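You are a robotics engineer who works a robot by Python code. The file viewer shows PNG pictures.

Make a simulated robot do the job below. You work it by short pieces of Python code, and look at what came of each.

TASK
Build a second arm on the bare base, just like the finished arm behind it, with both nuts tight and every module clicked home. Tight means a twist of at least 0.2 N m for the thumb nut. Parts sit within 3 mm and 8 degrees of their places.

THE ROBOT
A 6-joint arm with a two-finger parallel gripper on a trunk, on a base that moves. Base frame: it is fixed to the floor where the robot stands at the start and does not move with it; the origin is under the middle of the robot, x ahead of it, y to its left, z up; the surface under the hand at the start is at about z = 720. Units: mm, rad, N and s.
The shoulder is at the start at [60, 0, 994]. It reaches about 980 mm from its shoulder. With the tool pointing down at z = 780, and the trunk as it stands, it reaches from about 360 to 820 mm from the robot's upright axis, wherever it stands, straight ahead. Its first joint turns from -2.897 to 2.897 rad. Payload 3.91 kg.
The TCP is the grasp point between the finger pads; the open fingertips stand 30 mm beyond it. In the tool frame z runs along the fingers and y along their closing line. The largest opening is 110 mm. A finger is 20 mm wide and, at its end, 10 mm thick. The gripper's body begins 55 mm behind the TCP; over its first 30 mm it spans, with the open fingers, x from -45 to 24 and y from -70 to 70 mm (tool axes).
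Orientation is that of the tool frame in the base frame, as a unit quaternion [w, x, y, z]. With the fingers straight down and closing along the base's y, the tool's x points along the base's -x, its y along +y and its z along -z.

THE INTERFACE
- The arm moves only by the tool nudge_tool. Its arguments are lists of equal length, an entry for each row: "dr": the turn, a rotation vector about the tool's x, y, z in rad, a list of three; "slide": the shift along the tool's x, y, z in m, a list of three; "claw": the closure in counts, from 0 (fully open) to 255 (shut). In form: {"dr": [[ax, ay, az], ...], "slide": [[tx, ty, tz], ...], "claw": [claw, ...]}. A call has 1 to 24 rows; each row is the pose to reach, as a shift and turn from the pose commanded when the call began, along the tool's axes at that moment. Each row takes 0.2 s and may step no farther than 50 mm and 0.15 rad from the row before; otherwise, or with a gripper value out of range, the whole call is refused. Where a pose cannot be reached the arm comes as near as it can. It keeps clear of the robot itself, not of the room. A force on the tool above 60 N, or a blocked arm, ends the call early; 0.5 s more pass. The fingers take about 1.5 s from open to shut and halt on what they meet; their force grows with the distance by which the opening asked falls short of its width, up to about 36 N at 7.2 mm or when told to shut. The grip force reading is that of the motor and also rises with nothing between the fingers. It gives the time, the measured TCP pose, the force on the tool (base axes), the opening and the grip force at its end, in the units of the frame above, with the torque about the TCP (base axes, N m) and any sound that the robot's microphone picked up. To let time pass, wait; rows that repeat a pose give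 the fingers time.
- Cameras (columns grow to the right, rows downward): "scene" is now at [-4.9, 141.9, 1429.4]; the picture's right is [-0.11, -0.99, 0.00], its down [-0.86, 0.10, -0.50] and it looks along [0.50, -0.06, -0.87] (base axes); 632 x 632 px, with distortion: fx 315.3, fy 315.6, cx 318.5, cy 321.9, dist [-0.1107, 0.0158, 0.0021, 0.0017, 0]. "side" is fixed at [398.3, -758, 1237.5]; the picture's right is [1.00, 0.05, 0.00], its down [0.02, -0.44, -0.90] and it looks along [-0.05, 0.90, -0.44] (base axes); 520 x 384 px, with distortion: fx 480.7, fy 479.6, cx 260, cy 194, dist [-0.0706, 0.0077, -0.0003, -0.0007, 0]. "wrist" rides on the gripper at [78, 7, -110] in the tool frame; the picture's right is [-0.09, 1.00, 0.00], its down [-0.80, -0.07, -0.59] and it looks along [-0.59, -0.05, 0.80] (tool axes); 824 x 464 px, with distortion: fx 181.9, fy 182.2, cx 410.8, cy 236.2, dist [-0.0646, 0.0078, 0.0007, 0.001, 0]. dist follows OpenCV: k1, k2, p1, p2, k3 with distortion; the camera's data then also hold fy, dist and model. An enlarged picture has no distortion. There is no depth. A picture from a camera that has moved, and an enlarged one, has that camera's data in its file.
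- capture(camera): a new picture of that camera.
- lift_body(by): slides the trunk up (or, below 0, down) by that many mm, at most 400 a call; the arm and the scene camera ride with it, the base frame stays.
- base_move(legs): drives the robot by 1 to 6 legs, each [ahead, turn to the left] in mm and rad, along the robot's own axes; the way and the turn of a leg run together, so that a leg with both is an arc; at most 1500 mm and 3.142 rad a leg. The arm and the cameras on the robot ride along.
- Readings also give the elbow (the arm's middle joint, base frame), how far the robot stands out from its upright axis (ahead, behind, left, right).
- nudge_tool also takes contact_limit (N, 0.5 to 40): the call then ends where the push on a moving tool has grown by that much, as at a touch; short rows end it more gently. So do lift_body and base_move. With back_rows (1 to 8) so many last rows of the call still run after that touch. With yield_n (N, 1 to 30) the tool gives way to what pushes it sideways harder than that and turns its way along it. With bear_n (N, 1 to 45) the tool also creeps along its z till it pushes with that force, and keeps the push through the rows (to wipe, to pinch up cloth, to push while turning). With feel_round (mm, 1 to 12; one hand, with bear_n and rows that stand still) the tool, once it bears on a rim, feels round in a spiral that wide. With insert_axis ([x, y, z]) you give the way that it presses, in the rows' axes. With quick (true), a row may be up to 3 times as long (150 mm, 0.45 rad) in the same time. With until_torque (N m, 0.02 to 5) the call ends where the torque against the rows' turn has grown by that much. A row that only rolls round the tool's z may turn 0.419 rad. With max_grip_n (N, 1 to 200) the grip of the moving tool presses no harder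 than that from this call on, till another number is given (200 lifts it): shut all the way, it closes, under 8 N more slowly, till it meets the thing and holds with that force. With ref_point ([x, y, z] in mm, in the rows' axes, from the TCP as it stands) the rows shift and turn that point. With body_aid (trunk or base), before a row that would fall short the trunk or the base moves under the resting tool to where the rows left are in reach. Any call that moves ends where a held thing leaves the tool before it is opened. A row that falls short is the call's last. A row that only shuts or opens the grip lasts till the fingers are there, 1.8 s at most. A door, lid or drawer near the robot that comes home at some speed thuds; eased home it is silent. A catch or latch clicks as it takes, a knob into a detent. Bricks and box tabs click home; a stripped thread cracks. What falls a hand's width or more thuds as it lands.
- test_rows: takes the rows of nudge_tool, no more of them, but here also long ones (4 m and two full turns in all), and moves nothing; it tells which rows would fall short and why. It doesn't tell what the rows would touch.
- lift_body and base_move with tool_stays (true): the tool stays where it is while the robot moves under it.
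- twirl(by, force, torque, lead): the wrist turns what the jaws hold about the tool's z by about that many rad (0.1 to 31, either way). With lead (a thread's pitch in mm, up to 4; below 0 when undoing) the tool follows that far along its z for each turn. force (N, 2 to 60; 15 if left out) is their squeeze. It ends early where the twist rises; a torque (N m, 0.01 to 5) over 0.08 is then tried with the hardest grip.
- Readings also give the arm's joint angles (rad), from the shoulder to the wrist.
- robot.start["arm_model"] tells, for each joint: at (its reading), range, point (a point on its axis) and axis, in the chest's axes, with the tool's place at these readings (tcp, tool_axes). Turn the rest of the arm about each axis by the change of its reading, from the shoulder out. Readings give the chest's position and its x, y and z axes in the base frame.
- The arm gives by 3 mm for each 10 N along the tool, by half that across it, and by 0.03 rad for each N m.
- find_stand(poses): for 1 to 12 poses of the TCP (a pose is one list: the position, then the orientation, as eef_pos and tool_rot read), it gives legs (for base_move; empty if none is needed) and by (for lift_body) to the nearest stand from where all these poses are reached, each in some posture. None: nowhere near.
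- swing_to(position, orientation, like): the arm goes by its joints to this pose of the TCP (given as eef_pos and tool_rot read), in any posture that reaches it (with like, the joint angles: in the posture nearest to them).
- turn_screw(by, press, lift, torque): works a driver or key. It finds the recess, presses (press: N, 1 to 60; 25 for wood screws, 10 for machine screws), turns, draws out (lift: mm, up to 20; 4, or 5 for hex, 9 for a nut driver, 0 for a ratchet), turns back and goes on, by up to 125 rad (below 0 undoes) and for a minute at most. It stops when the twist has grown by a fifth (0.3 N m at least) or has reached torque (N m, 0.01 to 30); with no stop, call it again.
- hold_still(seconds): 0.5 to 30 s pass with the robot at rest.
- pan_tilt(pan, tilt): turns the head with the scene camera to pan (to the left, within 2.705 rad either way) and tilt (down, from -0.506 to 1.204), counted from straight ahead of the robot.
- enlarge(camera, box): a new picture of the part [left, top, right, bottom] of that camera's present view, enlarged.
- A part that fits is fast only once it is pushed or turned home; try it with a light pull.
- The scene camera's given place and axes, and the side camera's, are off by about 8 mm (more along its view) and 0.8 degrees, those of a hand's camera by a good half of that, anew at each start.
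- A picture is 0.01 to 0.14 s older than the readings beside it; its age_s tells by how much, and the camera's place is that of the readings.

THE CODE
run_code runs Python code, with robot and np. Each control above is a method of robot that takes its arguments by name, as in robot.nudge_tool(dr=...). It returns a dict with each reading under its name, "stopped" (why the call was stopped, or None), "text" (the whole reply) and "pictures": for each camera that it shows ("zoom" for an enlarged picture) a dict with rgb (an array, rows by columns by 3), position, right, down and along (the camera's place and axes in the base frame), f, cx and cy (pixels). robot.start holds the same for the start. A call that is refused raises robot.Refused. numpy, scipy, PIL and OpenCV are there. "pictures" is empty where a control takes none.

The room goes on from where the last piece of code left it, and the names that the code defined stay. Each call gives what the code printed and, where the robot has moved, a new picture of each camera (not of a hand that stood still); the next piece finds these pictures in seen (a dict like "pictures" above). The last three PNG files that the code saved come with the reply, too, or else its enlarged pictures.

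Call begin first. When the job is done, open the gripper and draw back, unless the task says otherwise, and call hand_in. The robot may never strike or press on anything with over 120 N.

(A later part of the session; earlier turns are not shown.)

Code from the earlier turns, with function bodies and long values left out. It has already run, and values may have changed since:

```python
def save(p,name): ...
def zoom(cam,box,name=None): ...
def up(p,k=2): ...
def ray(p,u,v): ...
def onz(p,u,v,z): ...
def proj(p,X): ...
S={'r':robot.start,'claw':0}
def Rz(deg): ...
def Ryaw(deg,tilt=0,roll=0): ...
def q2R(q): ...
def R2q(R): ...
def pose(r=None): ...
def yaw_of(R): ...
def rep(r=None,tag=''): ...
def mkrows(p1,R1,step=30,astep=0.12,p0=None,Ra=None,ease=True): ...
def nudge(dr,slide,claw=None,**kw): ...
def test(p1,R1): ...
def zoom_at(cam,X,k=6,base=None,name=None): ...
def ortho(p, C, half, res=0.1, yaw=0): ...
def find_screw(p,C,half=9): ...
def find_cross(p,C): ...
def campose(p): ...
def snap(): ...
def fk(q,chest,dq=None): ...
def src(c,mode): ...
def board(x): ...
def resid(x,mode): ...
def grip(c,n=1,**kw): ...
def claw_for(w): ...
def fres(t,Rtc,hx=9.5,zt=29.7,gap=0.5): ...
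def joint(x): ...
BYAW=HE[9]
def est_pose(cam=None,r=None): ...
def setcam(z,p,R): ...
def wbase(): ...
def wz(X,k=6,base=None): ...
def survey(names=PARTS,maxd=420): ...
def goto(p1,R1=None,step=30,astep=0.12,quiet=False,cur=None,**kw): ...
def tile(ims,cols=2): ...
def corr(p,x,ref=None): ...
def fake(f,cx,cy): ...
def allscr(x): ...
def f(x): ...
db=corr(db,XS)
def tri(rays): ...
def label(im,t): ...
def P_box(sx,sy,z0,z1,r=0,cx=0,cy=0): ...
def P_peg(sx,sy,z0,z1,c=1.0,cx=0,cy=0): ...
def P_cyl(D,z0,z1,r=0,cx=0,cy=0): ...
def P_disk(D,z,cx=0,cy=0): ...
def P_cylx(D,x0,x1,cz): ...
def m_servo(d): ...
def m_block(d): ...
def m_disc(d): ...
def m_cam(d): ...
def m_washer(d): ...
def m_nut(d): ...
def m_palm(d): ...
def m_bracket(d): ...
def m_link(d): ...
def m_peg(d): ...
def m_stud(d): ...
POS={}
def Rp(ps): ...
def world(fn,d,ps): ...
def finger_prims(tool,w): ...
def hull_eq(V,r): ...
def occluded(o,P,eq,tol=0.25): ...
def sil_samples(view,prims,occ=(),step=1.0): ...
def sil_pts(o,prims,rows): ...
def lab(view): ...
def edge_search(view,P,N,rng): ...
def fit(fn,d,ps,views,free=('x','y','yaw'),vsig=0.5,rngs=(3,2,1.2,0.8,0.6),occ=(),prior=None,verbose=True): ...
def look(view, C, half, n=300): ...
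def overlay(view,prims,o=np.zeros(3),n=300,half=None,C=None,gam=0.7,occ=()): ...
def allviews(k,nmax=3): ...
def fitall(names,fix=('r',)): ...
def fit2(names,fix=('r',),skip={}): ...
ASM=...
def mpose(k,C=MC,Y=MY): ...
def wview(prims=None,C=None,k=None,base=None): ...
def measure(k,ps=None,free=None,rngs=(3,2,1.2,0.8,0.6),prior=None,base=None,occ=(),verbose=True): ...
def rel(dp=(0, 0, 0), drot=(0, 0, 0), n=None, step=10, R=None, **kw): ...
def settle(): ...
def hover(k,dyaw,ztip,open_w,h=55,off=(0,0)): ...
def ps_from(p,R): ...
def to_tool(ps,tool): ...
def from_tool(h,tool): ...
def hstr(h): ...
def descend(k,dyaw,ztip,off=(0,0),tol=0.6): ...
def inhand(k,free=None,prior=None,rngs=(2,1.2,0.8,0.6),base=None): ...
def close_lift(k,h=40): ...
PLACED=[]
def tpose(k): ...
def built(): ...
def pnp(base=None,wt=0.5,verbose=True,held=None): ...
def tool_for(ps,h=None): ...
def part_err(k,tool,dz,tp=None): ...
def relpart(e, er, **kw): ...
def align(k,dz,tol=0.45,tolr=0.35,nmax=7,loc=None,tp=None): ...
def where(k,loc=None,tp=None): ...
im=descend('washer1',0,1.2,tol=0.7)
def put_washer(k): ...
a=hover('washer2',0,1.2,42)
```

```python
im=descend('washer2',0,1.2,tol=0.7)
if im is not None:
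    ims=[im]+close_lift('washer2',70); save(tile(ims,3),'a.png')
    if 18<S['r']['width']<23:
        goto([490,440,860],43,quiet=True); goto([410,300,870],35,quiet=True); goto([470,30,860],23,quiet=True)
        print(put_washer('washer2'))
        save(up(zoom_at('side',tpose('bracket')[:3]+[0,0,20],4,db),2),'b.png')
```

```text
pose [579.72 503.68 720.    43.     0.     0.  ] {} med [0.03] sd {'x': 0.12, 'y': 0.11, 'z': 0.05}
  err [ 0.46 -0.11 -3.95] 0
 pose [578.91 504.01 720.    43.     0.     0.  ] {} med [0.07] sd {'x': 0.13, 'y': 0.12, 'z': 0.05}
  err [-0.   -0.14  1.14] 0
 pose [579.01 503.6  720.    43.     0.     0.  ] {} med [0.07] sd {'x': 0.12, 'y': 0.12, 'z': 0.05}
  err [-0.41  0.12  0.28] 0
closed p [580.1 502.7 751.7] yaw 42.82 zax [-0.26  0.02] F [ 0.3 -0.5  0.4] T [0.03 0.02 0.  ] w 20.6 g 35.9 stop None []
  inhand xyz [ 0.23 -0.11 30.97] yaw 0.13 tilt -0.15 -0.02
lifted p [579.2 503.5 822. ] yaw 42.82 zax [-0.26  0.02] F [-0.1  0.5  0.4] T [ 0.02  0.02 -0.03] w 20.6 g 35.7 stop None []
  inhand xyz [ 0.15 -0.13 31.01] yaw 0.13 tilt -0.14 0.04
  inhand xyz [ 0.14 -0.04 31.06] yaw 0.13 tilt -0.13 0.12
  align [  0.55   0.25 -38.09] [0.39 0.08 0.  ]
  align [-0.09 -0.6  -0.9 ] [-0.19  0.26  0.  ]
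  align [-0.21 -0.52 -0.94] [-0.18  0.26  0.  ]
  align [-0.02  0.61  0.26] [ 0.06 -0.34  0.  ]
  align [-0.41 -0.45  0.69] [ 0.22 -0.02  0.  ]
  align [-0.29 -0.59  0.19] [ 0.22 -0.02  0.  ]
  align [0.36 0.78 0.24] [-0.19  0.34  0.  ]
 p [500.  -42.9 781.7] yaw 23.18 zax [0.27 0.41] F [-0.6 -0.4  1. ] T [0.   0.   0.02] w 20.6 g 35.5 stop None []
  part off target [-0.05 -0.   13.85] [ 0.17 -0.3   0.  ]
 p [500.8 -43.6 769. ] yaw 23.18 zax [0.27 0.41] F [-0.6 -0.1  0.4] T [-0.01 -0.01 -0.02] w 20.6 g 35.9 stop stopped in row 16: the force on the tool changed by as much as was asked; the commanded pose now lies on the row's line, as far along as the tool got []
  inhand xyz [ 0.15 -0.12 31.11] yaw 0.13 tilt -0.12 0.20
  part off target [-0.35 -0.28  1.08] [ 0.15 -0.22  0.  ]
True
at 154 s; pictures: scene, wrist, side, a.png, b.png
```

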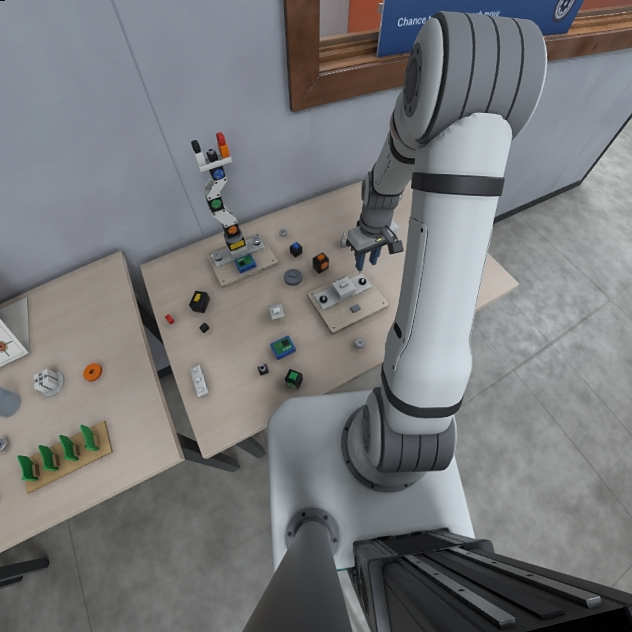

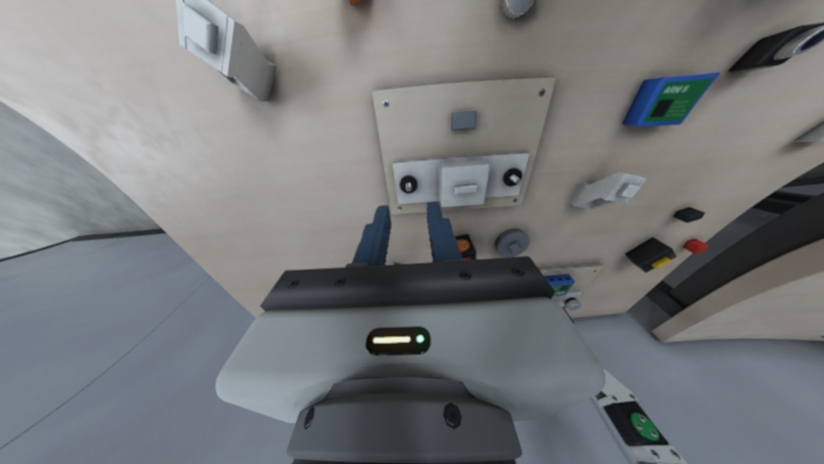

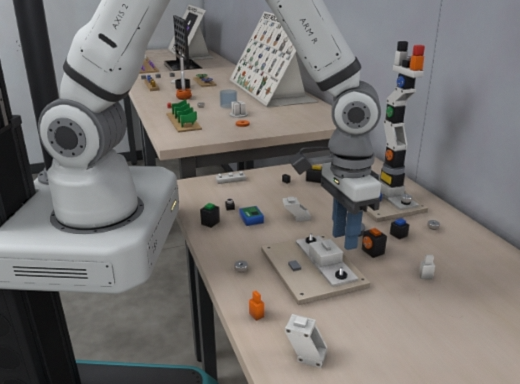

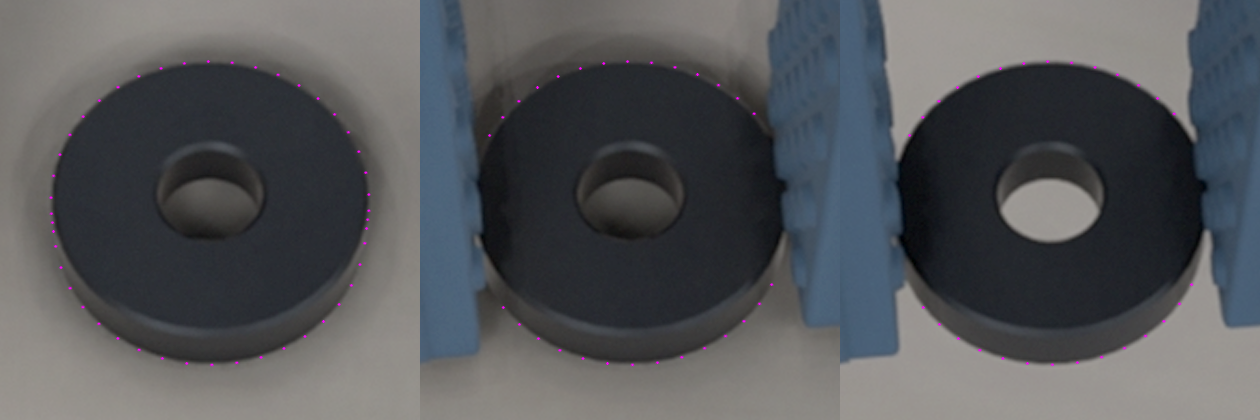

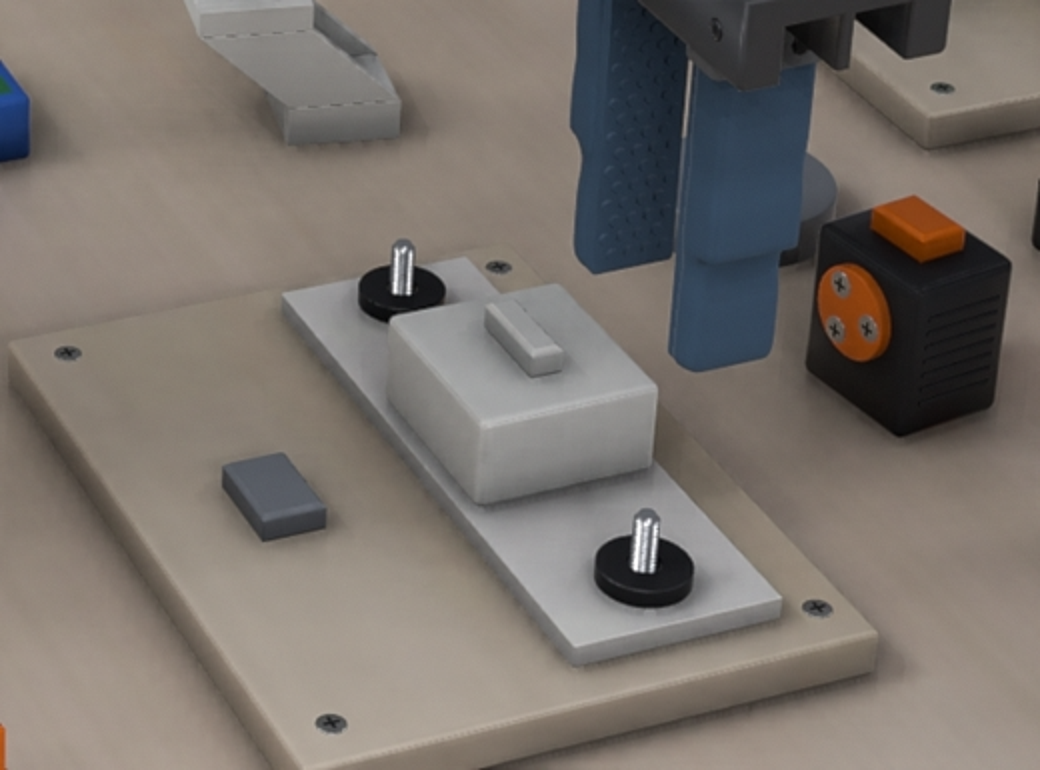

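```python
goto([560,100,850],14,quiet=True); goto([660,140,840],14,step=15)
```

```text
p [659.9 137.5 840.4] yaw 14.01 zax [-0.01  0.11] F [-0.2  0.5  0.1] T [-0.01  0.01  0.  ] w 31.5 g 0.1 stop None []
at 158 s; pictures: scene, wrist, side
```

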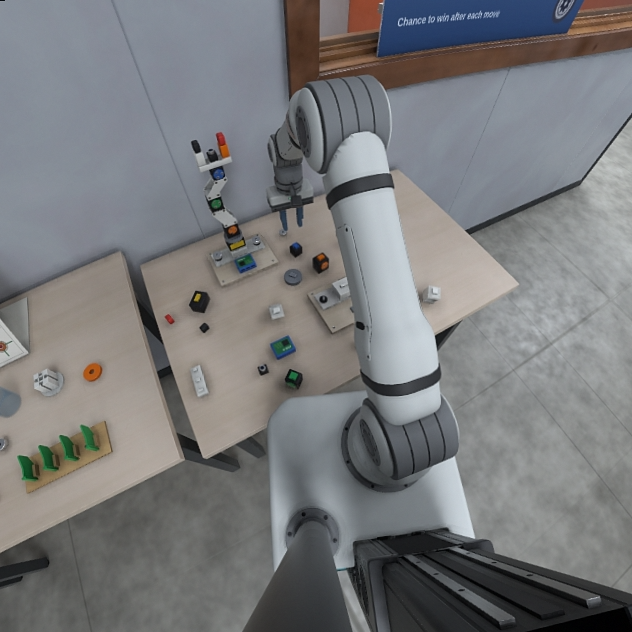

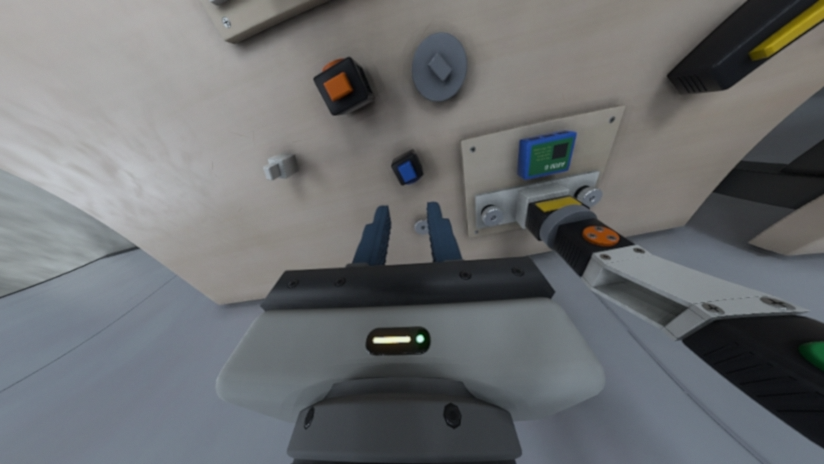

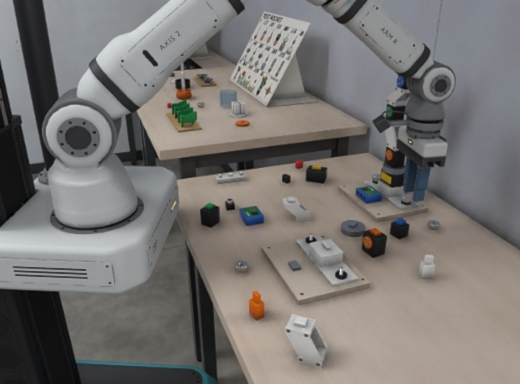

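```python
POS['nut2'][3]=14
goto([715,166,815],14,step=10,contact_limit=8)
a=hover('nut2',0,2,44,h=45)
im=descend('nut2',0,2,tol=0.7)
if im is not None: save(tile([a,im]+close_lift('nut2',70),4),'a.png')
```

```text
p [714.8 166.7 814.3] yaw 14.01 zax [-0.13  0.1 ] F [-0.1 -0.1 -0.1] T [ 0.    0.01 -0.02] w 31.5 g 0.1 stop None []
 p [724.7 169.5 797.8] yaw 13.67 zax [ 0.41 -0.53] F [ 0.3 -1.  -0.1] T [ 0.01  0.01 -0.04] w 43.7 g 0.0 stop None []
 pose [725.4  169.67 720.    14.     0.     0.  ] {} med [0.13] sd {'x': 0.1, 'y': 0.09}
 pose [724.63 169.77 720.    14.     0.     0.  ] {} med [0.23] sd {'x': 0.14, 'y': 0.13, 'z': 0.05}
  err [-0.07  0.56 -3.51] 0
 pose [724.65 170.44 720.    14.     0.     0.  ] {} med [0.18] sd {'x': 0.13, 'y': 0.13, 'z': 0.05}
  err [-0.15 -0.48  0.21] 0
closed p [723.9 170.4 752.5] yaw 14.25 zax [-0.13  0.1 ] F [ 1.5 -0.5  0.9] T [0.02 0.02 0.  ] w 23.5 g 36.1 stop None []
  inhand xyz [ 0.68 -0.12 31.78] yaw -0.14 tilt -0.06 -0.04
lifted p [724.3 169.5 822.6] yaw 14.25 zax [-0.13  0.1 ] F [ 0.4 -0.4 -0.7] T [ 0.01 -0.01  0.01] w 23.5 g 36.1 stop None []
  inhand xyz [ 0.77 -0.1  31.8 ] yaw -0.14 tilt -0.05 0.01
at 170 s; pictures: scene, wrist, side, a.png
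```

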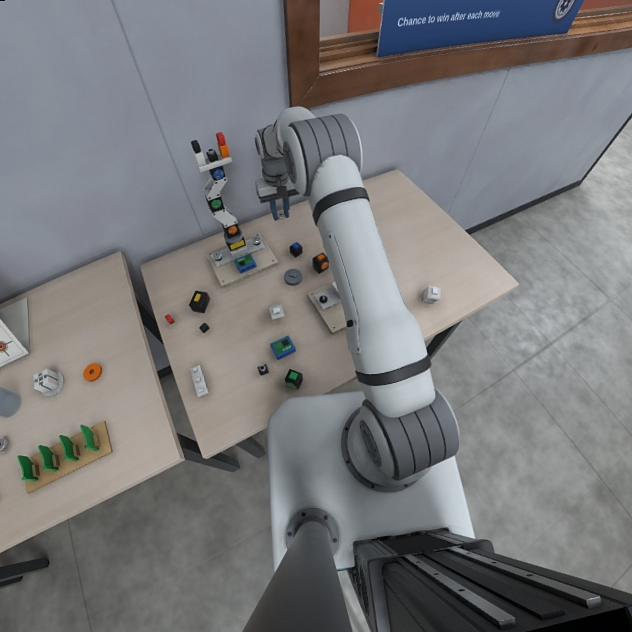

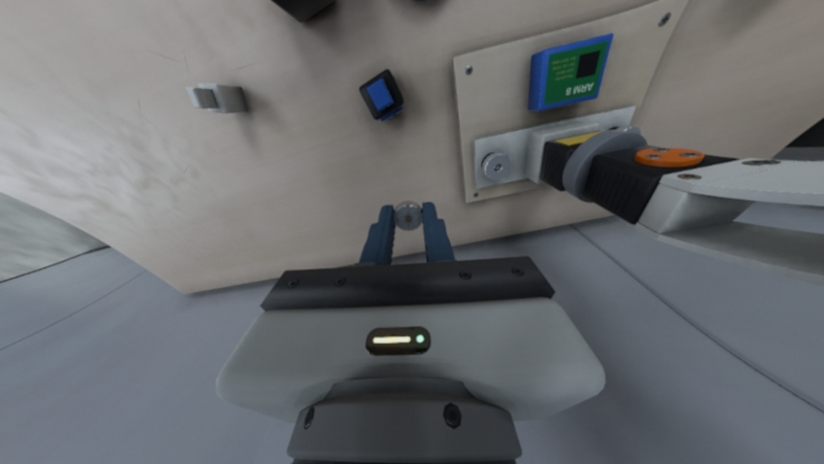

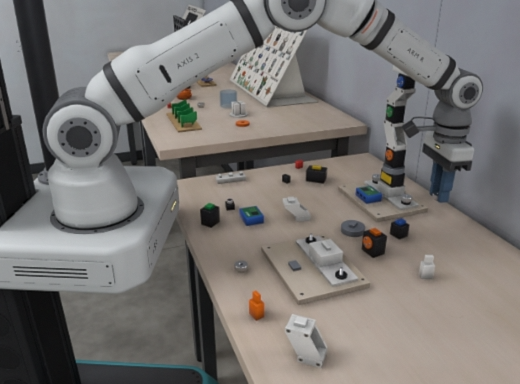

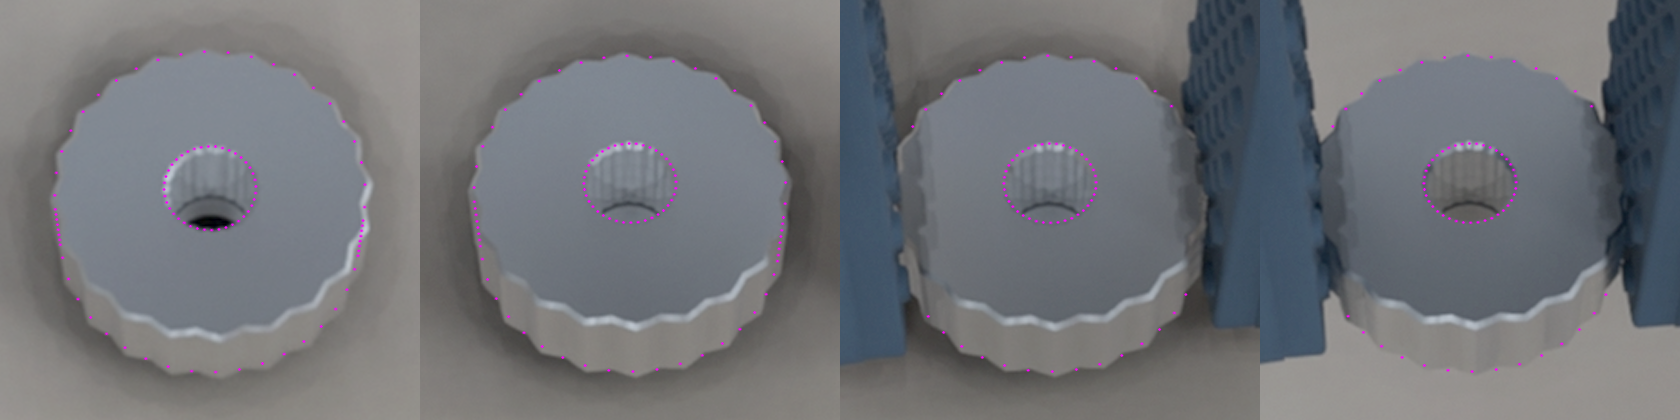

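```python
ASM['nut2'],ASM['nut1']=(23.5,62,11),(23.5,-62,11)
goto([600,115,835],14,step=20,quiet=True)
k='nut2'; tp=tpose(k); tp[2]+=50; goto(*tool_for(tp),quiet=True); settle(); inhand(k)
align(k,16)
r=rel((0,0,-10),step=0.5,contact_limit=4); rep(); a=inhand(k); e=where(k)
save(up(zoom_at('side',tpose(k)[:3]+[0,0,20],6,db),2),'b.png')
```

```text
inhand xyz [ 0.87 -0.02 31.82] yaw -0.14 tilt -0.05 0.09
  align [  0.57  -0.77 -34.57] [ 0.19 -0.06  0.  ]
  align [ 0.25 -1.06  0.1 ] [ 0.19 -0.06  0.  ]
  align [ 0.07 -1.03  0.33] [-0.19  0.2   0.  ]
  align [ 0.58 -0.19 -0.35] [-0.2   0.17  0.  ]
  align [-0.46  0.27 -0.13] [-0.22  0.15  0.  ]
  align [0.48 0.15 0.21] [ 0.26 -0.04  0.  ]
  align [0.45 0.05 0.24] [ 0.25 -0.08  0.  ]
 p [452.2  71.8 780. ] yaw 22.96 zax [ 0.02 -0.11] F [-1.  -1.  -0.4] T [0.01 0.04 0.  ] w 23.5 g 36.0 stop None []
  inhand xyz [ 0.95  0.03 31.85] yaw -0.14 tilt -0.05 0.16
  part off target [ 0.18 -0.09  5.47] [-0.24  0.22  0.  ]
at 183 s; pictures: scene, wrist, side, b.png
```

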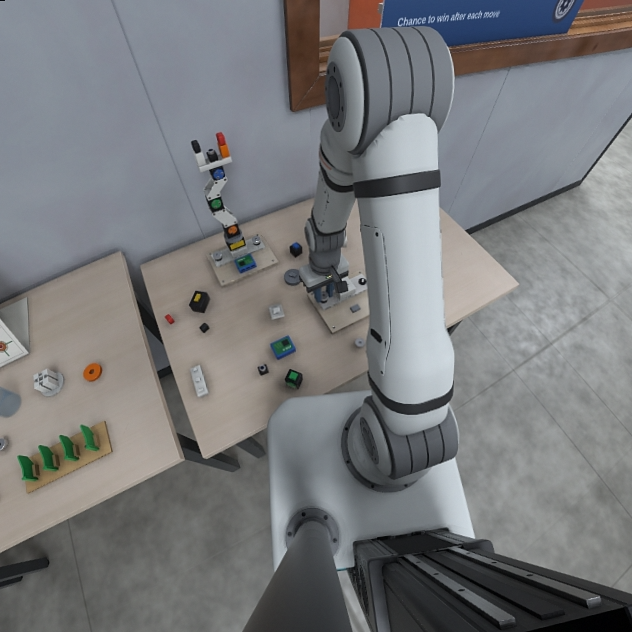

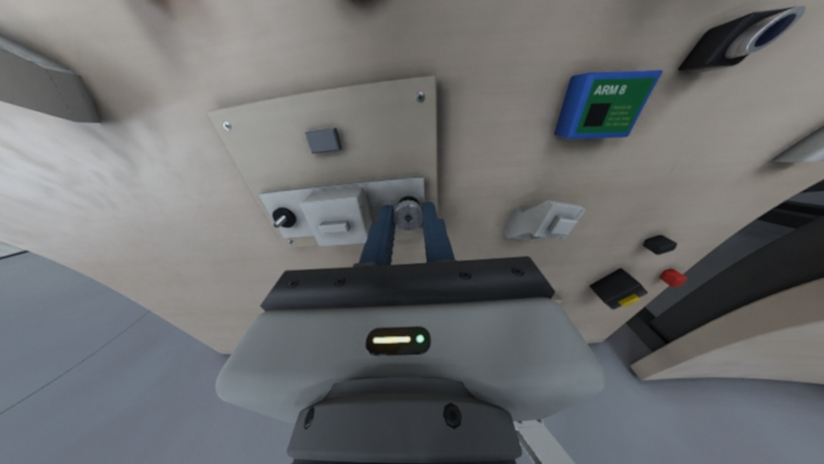

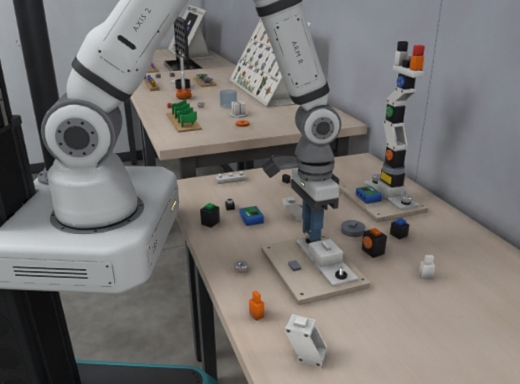

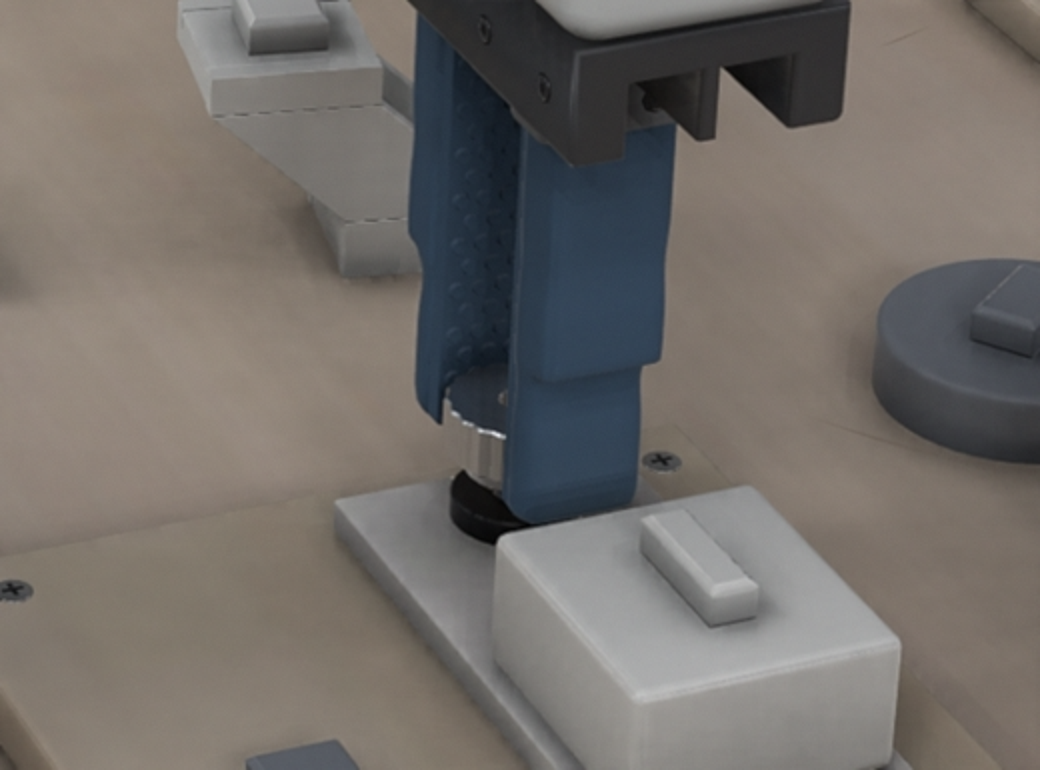

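```python
r=rel((0,0,-6),step=0.4,contact_limit=4); rep(); a=inhand(k); e=where(k); print(r['text'])
save(up(zoom_at('side',tpose(k)[:3]+[0,0,20],6,db),2),'b.png')
```

```text
p [452.3  71.7 780. ] yaw 22.96 zax [0. 0.] F [0.1 0.2 0.3] T [0.02 0.02 0.01] w 23.5 g 35.8 stop stopped in row 5: the force on the tool changed by as much as was asked; the commanded pose now lies on the row's line, as far along as the tool got []
  inhand xyz [ 1.16  0.   31.88] yaw -0.14 tilt -0.04 0.22
  part off target [-0.38 -0.18  4.7 ] [-0.15  0.25  0.  ]
clock: 184.0
eef_pos: [452.3, 71.7, 780.0]
tool_rot: [0.0, -0.199, 0.98, 0.0]
force: [0.1, 0.2, 0.3]
wrist_torque: [0.02, 0.02, 0.01]
width: 23.5
grip_force: 35.8
joint angles: [-0.182, 0.536, 0.0, 2.255, -0.007, 0.351, -0.211]
elbow: [291.9, 42.8, 1319.2]
joints allow a turn about the tool's z of: [3.142, -2.793]
trunk travel left (down, up): [-419.0, 191.0]
robot x, y, heading: [0.6, -4.6, -0.005]
stands out: [504.0, 260.0, 263.0, 263.0]
chest position: [1.5, -0.3, 994.9]
chest axes: [[1.0, 0.0, -0.0001], [0.0, 1.0, 0.0], [0.0001, 0.0, 1.0]]
head pan, tilt: [-0.113, 1.049]
stopped in row 5: the force on the tool changed by as much as was asked; the commanded pose now lies on the row's line, as far along as the tool got
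at 184 s; pictures: scene, wrist, side, b.png
```

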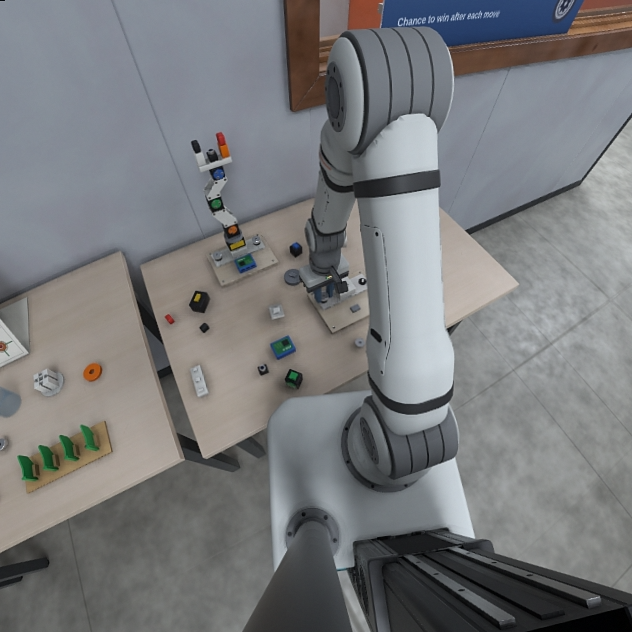

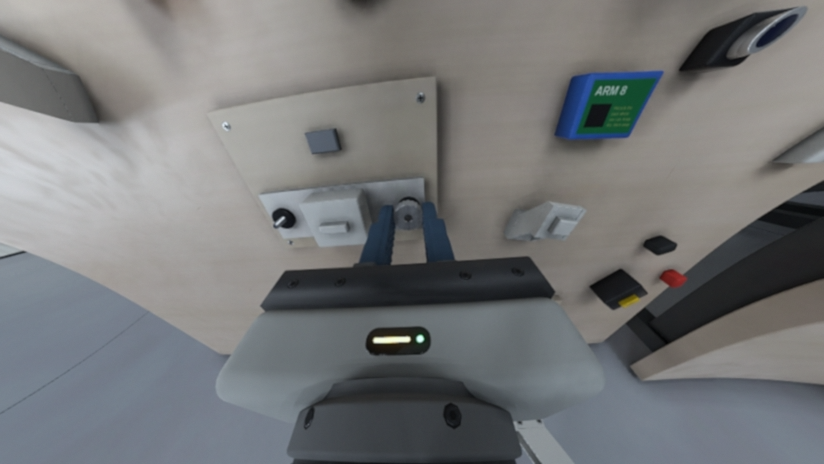

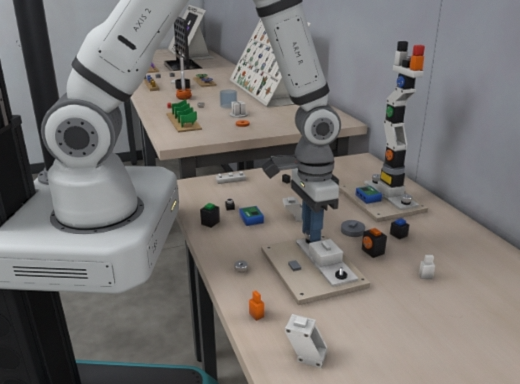

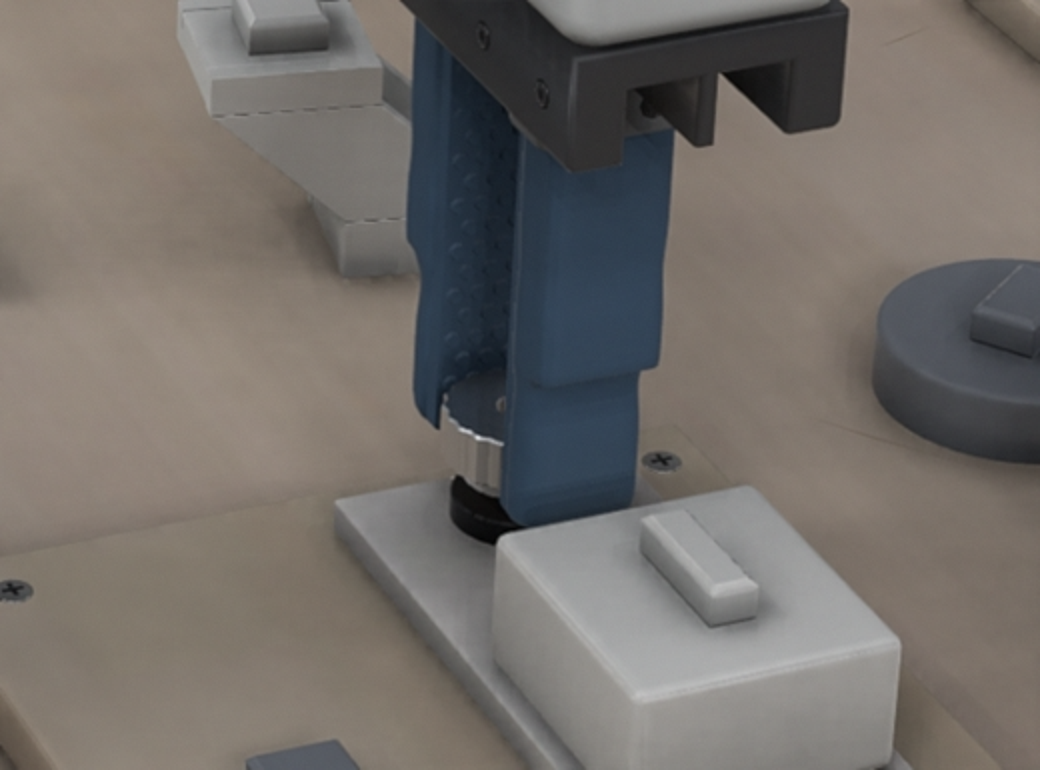

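```python
def center_tool(P,tol=0.45,nmax=6):
    for it in range(nmax):
        p,R=pnp(verbose=False); e=np.array(P)-(p+R[:,2]*25); er=np.cross(R[:,2],[0,0,-1])*57.3
        print('  center',Rz(BYAW).T@e,er)
        if (np.linalg.norm(e[:2])<tol and abs(e[2])<0.8) or it==nmax-1: break
        soft=lambda v,c: np.where(np.abs(v)<c,v*0.4,v-np.sign(v)*0.6*c)
        rel(soft(e,0.6),soft(er,0.3),contact_limit=5)
    return p,R
def nut_state(k,z0):
    tool=pnp(verbose=False); b=setcam(wbase(),*tool); ps=tpose(k); ps[2]+=z0
    ps,v,im=measure(k,ps,free=['x','y','z'],prior={'x':0.15,'y':0.15},base=b,rngs=(2,1.2,0.8,0.6),verbose=False)
    print('  nut off',Rz(BYAW).T@(ps[:3]-tpose(k)[:3])); return ps[2]-tpose(k)[2],im
grip(claw_for(34))
z0,a=nut_state(k,4.7)
center_tool(tpose(k)[:3]+[0,0,z0+2+5])
grip(255); rep()
n=12
r=nudge([[0,0,2.6*(i+1)/n] for i in range(n)],[[0,0,0]]*n,bear_n=5); print(r['text'])
save(a,'a.png')
```

```text
nut off [-0.03 -0.04  4.1 ]
  center [-0.91  0.18 -0.26] [0.11 0.01 0.  ]
  center [-0.86  0.15 -0.27] [0.11 0.01 0.  ]
  center [-0.21 -0.16  0.  ] [0.12 0.04 0.  ]
 p [452.   70.4 780.1] yaw 22.96 zax [ 0.02 -0.11] F [ 0.9 -2.1  0.2] T [-0.04 -0.03  0.01] w 23.4 g 36.2 stop None []
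clock: 189.0
eef_pos: [451.7, 70.1, 779.6]
tool_rot: [0.001, 0.89, 0.457, 0.0]
force: [-0.8, -0.2, 3.1]
wrist_torque: [0.01, 0.01, 0.04]
width: 23.4
grip_force: 35.8
joint angles: [-0.18, 0.536, 0.0, 2.257, -0.003, 0.351, 2.377]
elbow: [291.8, 39.2, 1317.4]
joints allow a turn about the tool's z of: [0.524, -5.411]
trunk travel left (down, up): [-419.0, 191.0]
robot x, y, heading: [0.6, -4.6, -0.005]
stands out: [528.0, 260.0, 263.0, 263.0]
chest position: [1.3, -0.3, 994.9]
chest axes: [[1.0, 0.0, 0.0001], [0.0, 1.0, 0.0], [-0.0001, 0.0, 1.0]]
head pan, tilt: [-0.113, 1.049]
at 189 s; pictures: scene, wrist, side, a.png
```

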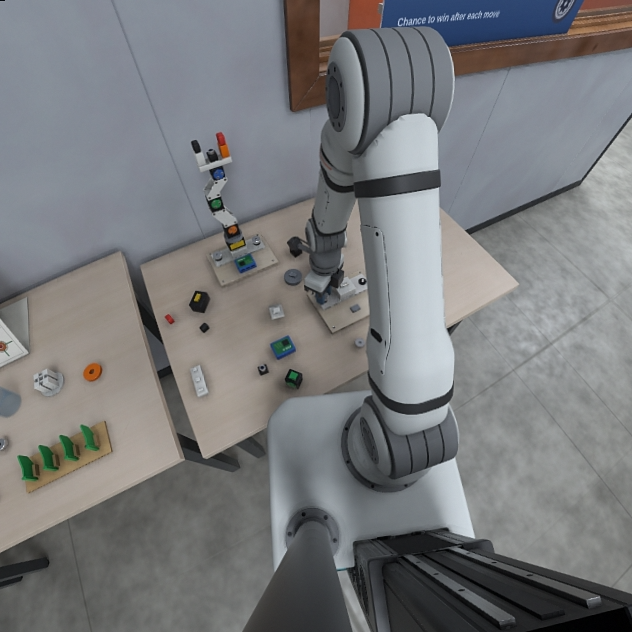

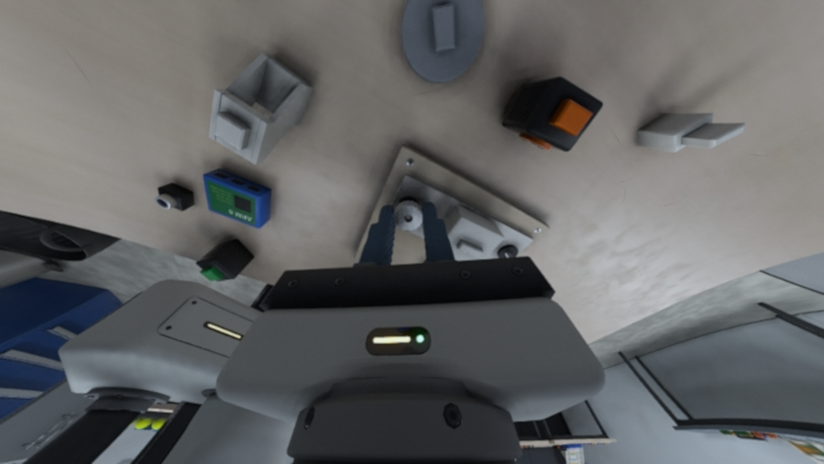

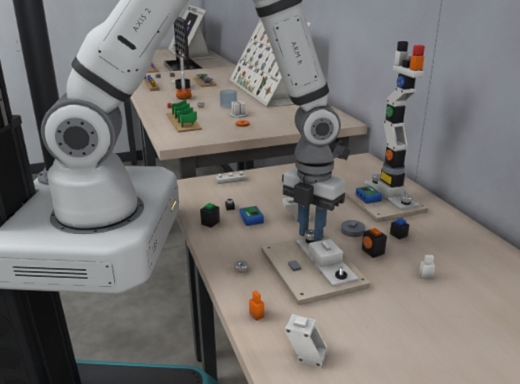

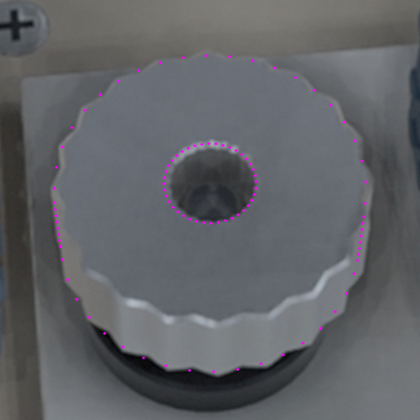

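```python
grip(claw_for(34))
n=8; nudge([[0,0,-2.6*(i+1)/n] for i in range(n)],[[0,0,0]]*n); rep()
z0,a=nut_state(k,3.7)
center_tool(tpose(k)[:3]+[0,0,z0+2+5])
r=robot.twirl(by=12.5,force=20,torque=0.3,lead=1.0); S['r']=r; print(r['text'])
S['claw']=claw_for(r['width'])
save(a,'a.png')
```

```text
p [451.3  70.6 777. ] yaw 23.32 zax [0.07 0.25] F [0.7 0.7 1.1] T [-0.02 -0.01  0.01] w 35.0 g 0.0 stop None []
  nut off [-0.04 -0.05  3.7 ]
  center [-0.23 -0.22  1.08] [-0.27  0.16  0.  ]
  center [ 0.39 -0.54  0.17] [-0.26  0.09  0.  ]
  center [-0.31  0.06  0.38] [0.25 0.08 0.  ]
clock: 239.4
eef_pos: [452.6, 72.1, 776.4]
tool_rot: [-0.005, -0.226, 0.974, -0.005]
force: [-0.1, 0.5, 0.5]
mean force: [-0.12, 0.06, 0.06]
wrist_torque: [-0.01, -0.03, 0.02]
width: 37.4
grip_force: 0.0
joint angles: [-0.185, 0.546, 0.0, 2.251, -0.03, 0.353, -0.243]
elbow: [294.7, 41.2, 1318.7]
trunk travel left (down, up): [-419.0, 191.0]
robot x, y, heading: [0.6, -4.6, -0.005]
stands out: [506.0, 260.0, 263.0, 263.0]
chest position: [1.5, -0.3, 994.9]
chest axes: [[1.0, 0.0, -0.0001], [0.0, 1.0, 0.0], [0.0001, 0.0, 1.0]]
head pan, tilt: [-0.113, 1.049]
fingers rolled: 12.497
strokes: 6
at 239 s; pictures: scene, wrist, side, a.png
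```

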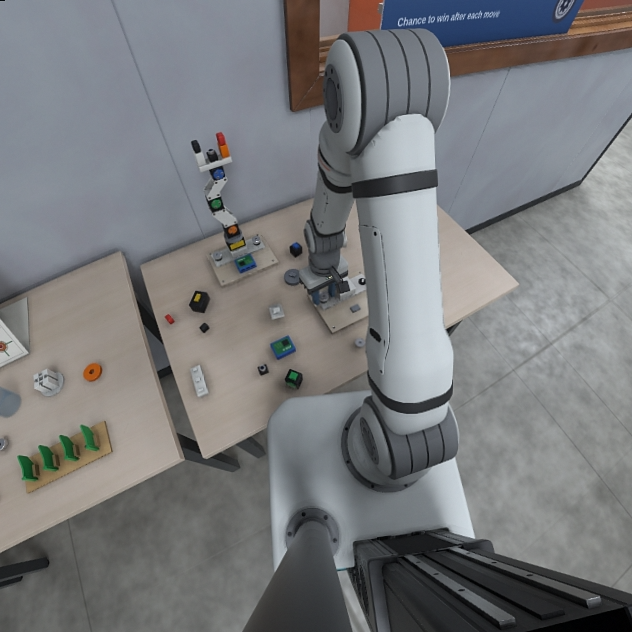

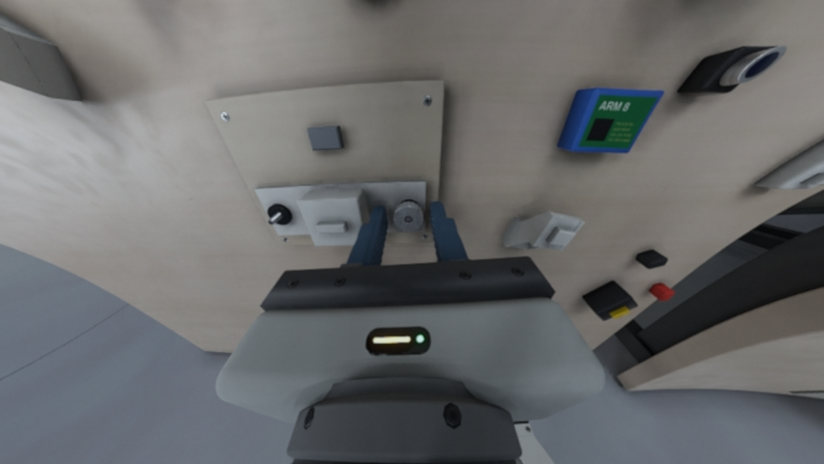

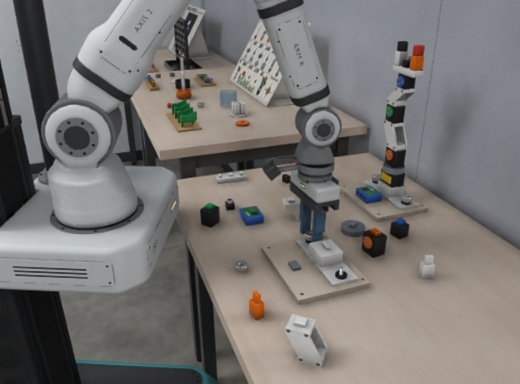

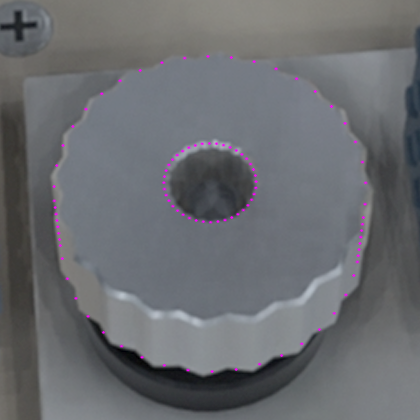

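```python
def brief(r): print('; '.join(l for l in r['text'].split('\n') if not l.startswith(('tool_rot','joint','elbow','trunk','robot x','stands','chest','head'))))
z0,a=nut_state(k,1.7)
center_tool(tpose(k)[:3]+[0,0,z0+2+5])
r=robot.twirl(by=20,force=20,torque=0.3,lead=1.0); S['r']=r; brief(r)
S['claw']=claw_for(r['width'])
save(a,'a.png')
```

```text
nut off [-0.03 -0.05  1.56]
  center [0.13 0.15 0.43] [ 0.7  -0.38  0.  ]
clock: 310.2; eef_pos: [452.7, 70.2, 772.0]; force: [0.0, 0.5, 0.0]; mean force: [-0.09, 0.04, 0.15]; wrist_torque: [0.0, -0.01, 0.0]; width: 37.4; grip_force: 0.2; fingers rolled: 13.701; strokes: 9
at 310 s; pictures: scene, wrist, side, a.png
```

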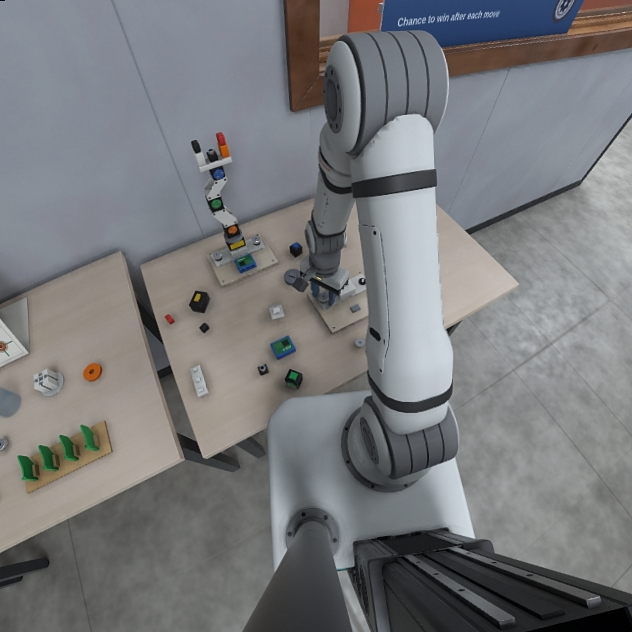

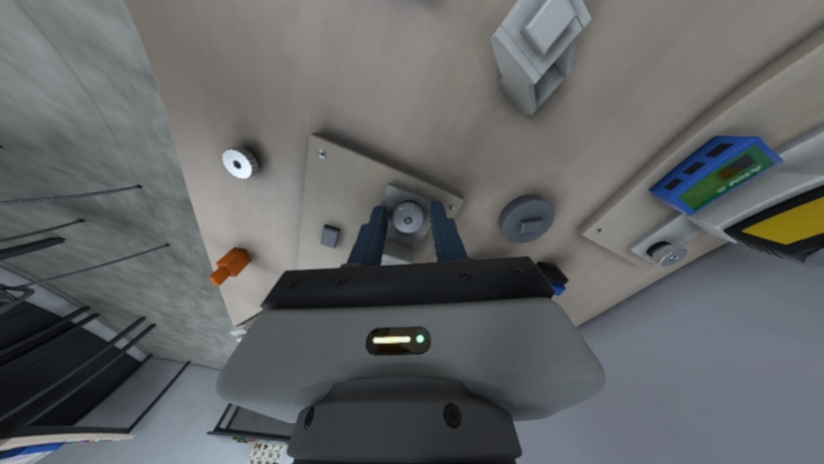

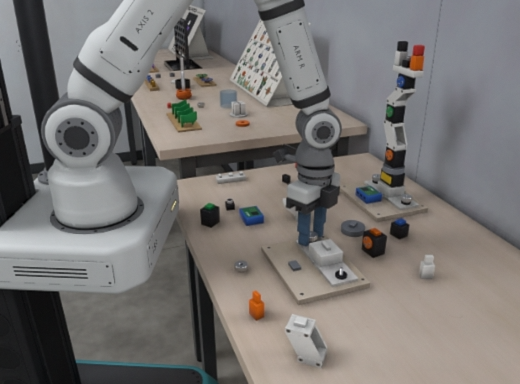

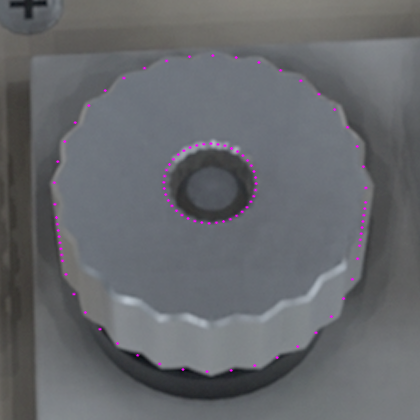

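```python
print(r['text']); print(r['stopped'])
p,R=est_pose(); goto(p+[0,0,2],BYAW+10,astep=0.14)
z0,a=nut_state(k,0)
center_tool(tpose(k)[:3]+[0,0,z0+2+5])
grip(255,max_grip_n=200); rep()
def tq(n=3):
    o=[]
    for i in range(n):
        r=settle(); o.append(r['wrist_torque'])
    return np.mean(o,0)
t0=tq(); print(t0)
for i in range(14):
    r=nudge([[0,0,0.012]],[[0,0,0]]); t=tq(2)-t0; print(i,'j7',S['r']['joint angles'][6],'Tz %.3f'%t[2],S['r']['force'],r['stopped'])
    if abs(t[2])>0.28: break
save(a,'a.png')
```

```text
clock: 310.2
eef_pos: [452.7, 70.2, 772.0]
tool_rot: [-0.004, 0.328, 0.945, -0.004]
force: [0.0, 0.5, 0.0]
mean force: [-0.09, 0.04, 0.15]
wrist_torque: [0.0, -0.01, 0.0]
width: 37.4
grip_force: 0.2
joint angles: [-0.182, 0.555, 0.0, 2.251, -0.007, 0.346, 0.859]
elbow: [298.6, 43.3, 1316.3]
trunk travel left (down, up): [-419.0, 191.0]
robot x, y, heading: [0.6, -4.6, -0.005]
stands out: [507.0, 260.0, 263.0, 263.0]
chest position: [1.5, -0.3, 994.9]
chest axes: [[1.0, 0.0, -0.0001], [0.0, 1.0, 0.0], [0.0001, 0.0, 1.0]]
head pan, tilt: [-0.113, 1.049]
fingers rolled: 13.701
strokes: 9
None
 p [452.5  71.5 775.5] yaw 32.77 zax [-0.19 -0.17] F [ 0.9 -0.3  0.3] T [-0.01  0.02  0.  ] w 37.4 g 0.1 stop None []
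  nut off [-0.03 -0.14 -0.27]
  center [-0.49 -0.12 -0.69] [ 0.16 -0.14  0.  ]
  center [-0.54 -0.17 -0.64] [ 0.12 -0.16  0.  ]
  center [ 0.19 -0.61  0.6 ] [ 0.13 -0.17  0.  ]
  center [-0.11  0.7  -0.33] [-0.4  0.4  0. ]
  center [-0.26  0.51  0.24] [ 0.11 -0.1   0.  ]
  center [ 0.61 -0.01  0.49] [ 0.12 -0.14  0.  ]
 p [452.2  70.6 775.8] yaw 32.88 zax [-0.22 -0.06] F [-0.5 -1.3  0.1] T [-0.03  0.02  0.  ] w 23.5 g 36.3 stop None []
[-0.02  0.01 -0.  ]
0 j7 -0.375 Tz 0.003 [0.9, -4.3, 0.2] None
1 j7 -0.356 Tz 0.043 [-1.0, 0.9, 1.4] None
2 j7 -0.363 Tz -0.007 [2.7, -1.6, 0.7] None
3 j7 -0.358 Tz 0.093 [-0.5, 1.2, 1.6] None
4 j7 -0.342 Tz 0.083 [-1.5, 1.5, 0.2] None
5 j7 -0.333 Tz 0.078 [2.3, -2.7, 0.9] None
6 j7 -0.332 Tz 0.048 [3.8, -2.0, 0.6] None
7 j7 -0.291 Tz 0.093 [2.7, -1.4, 0.3] None
8 j7 -0.281 Tz 0.078 [0.1, 0.2, 0.7] None
9 j7 -0.265 Tz 0.078 [-0.1, -0.4, 0.5] None
10 j7 -0.255 Tz 0.093 [0.3, 1.1, 0.5] None
11 j7 -0.236 Tz 0.108 [-0.7, -0.5, 0.1] None
12 j7 -0.227 Tz 0.118 [-0.4, 0.1, 1.2] None
13 j7 -0.213 Tz 0.093 [0.0, 0.7, 0.7] None
at 337 s; pictures: scene, wrist, side, a.png
```

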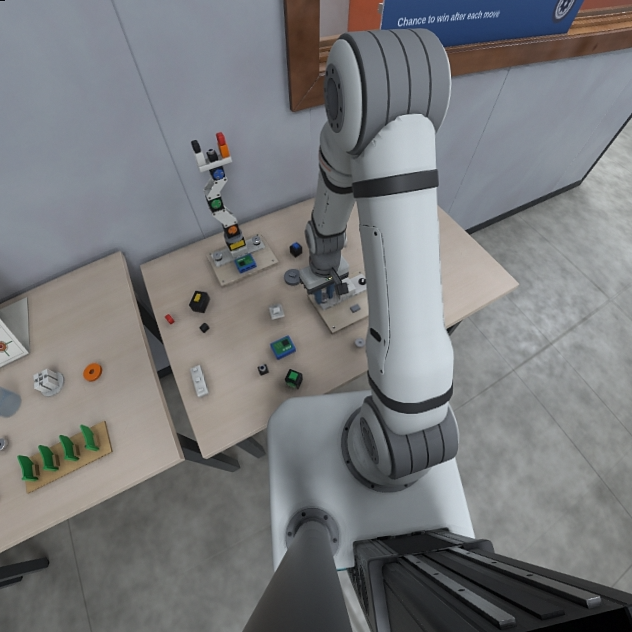

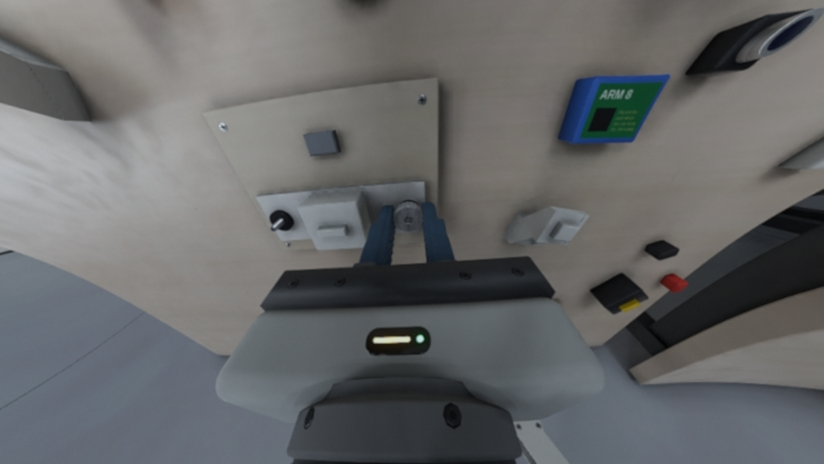

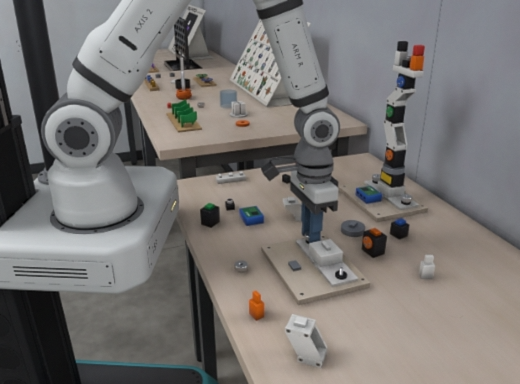

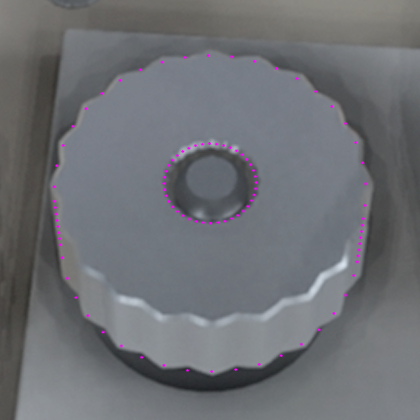

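```python
def knurl(k):
    b=wbase(); p,R=b['tool']; C=p+R@[0,0,19.5]; v=wz(C,6,b)
    im,X=ortho(v,C,16,0.08,yaw_of(R)); return im
ims=[knurl(k)]
for i in range(7):
    r=nudge([[0,0,0.03],[0,0,0.06]],[[0,0,0]]*2,until_torque=0.3); st=r['stopped']; t1=r['wrist_torque']; t=tq(2)-t0; print(i,'j7',S['r']['joint angles'][6],'Tz %.3f'%t[2],t1,S['r']['force'],S['r']['width'],st)
    ims.append(knurl(k))
    if abs(t[2])>0.28 or st: break
save(tile(ims,4),'a.png')
```

```text
0 j7 -0.157 Tz 0.118 [0.0, 0.0, 0.24] [0.2, 0.1, 0.5] 23.8 None
1 j7 -0.094 Tz 0.128 [-0.01, -0.02, 0.24] [2.0, -0.6, 1.3] 23.8 None
2 j7 -0.038 Tz 0.093 [0.0, 0.02, 0.22] [-1.2, -0.2, 0.3] 23.8 None
3 j7 0.024 Tz 0.093 [0.03, -0.04, 0.22] [0.7, -0.6, 1.7] 23.8 None
4 j7 0.084 Tz 0.088 [-0.01, 0.02, 0.18] [-0.8, -1.1, 0.7] 23.7 None
5 j7 0.14 Tz 0.088 [0.01, -0.01, 0.15] [0.5, 0.0, 0.1] 23.6 None
6 j7 0.202 Tz 0.098 [0.03, 0.01, 0.23] [1.7, -0.8, 1.4] 23.6 None
at 348 s; pictures: scene, wrist, side, a.png
```

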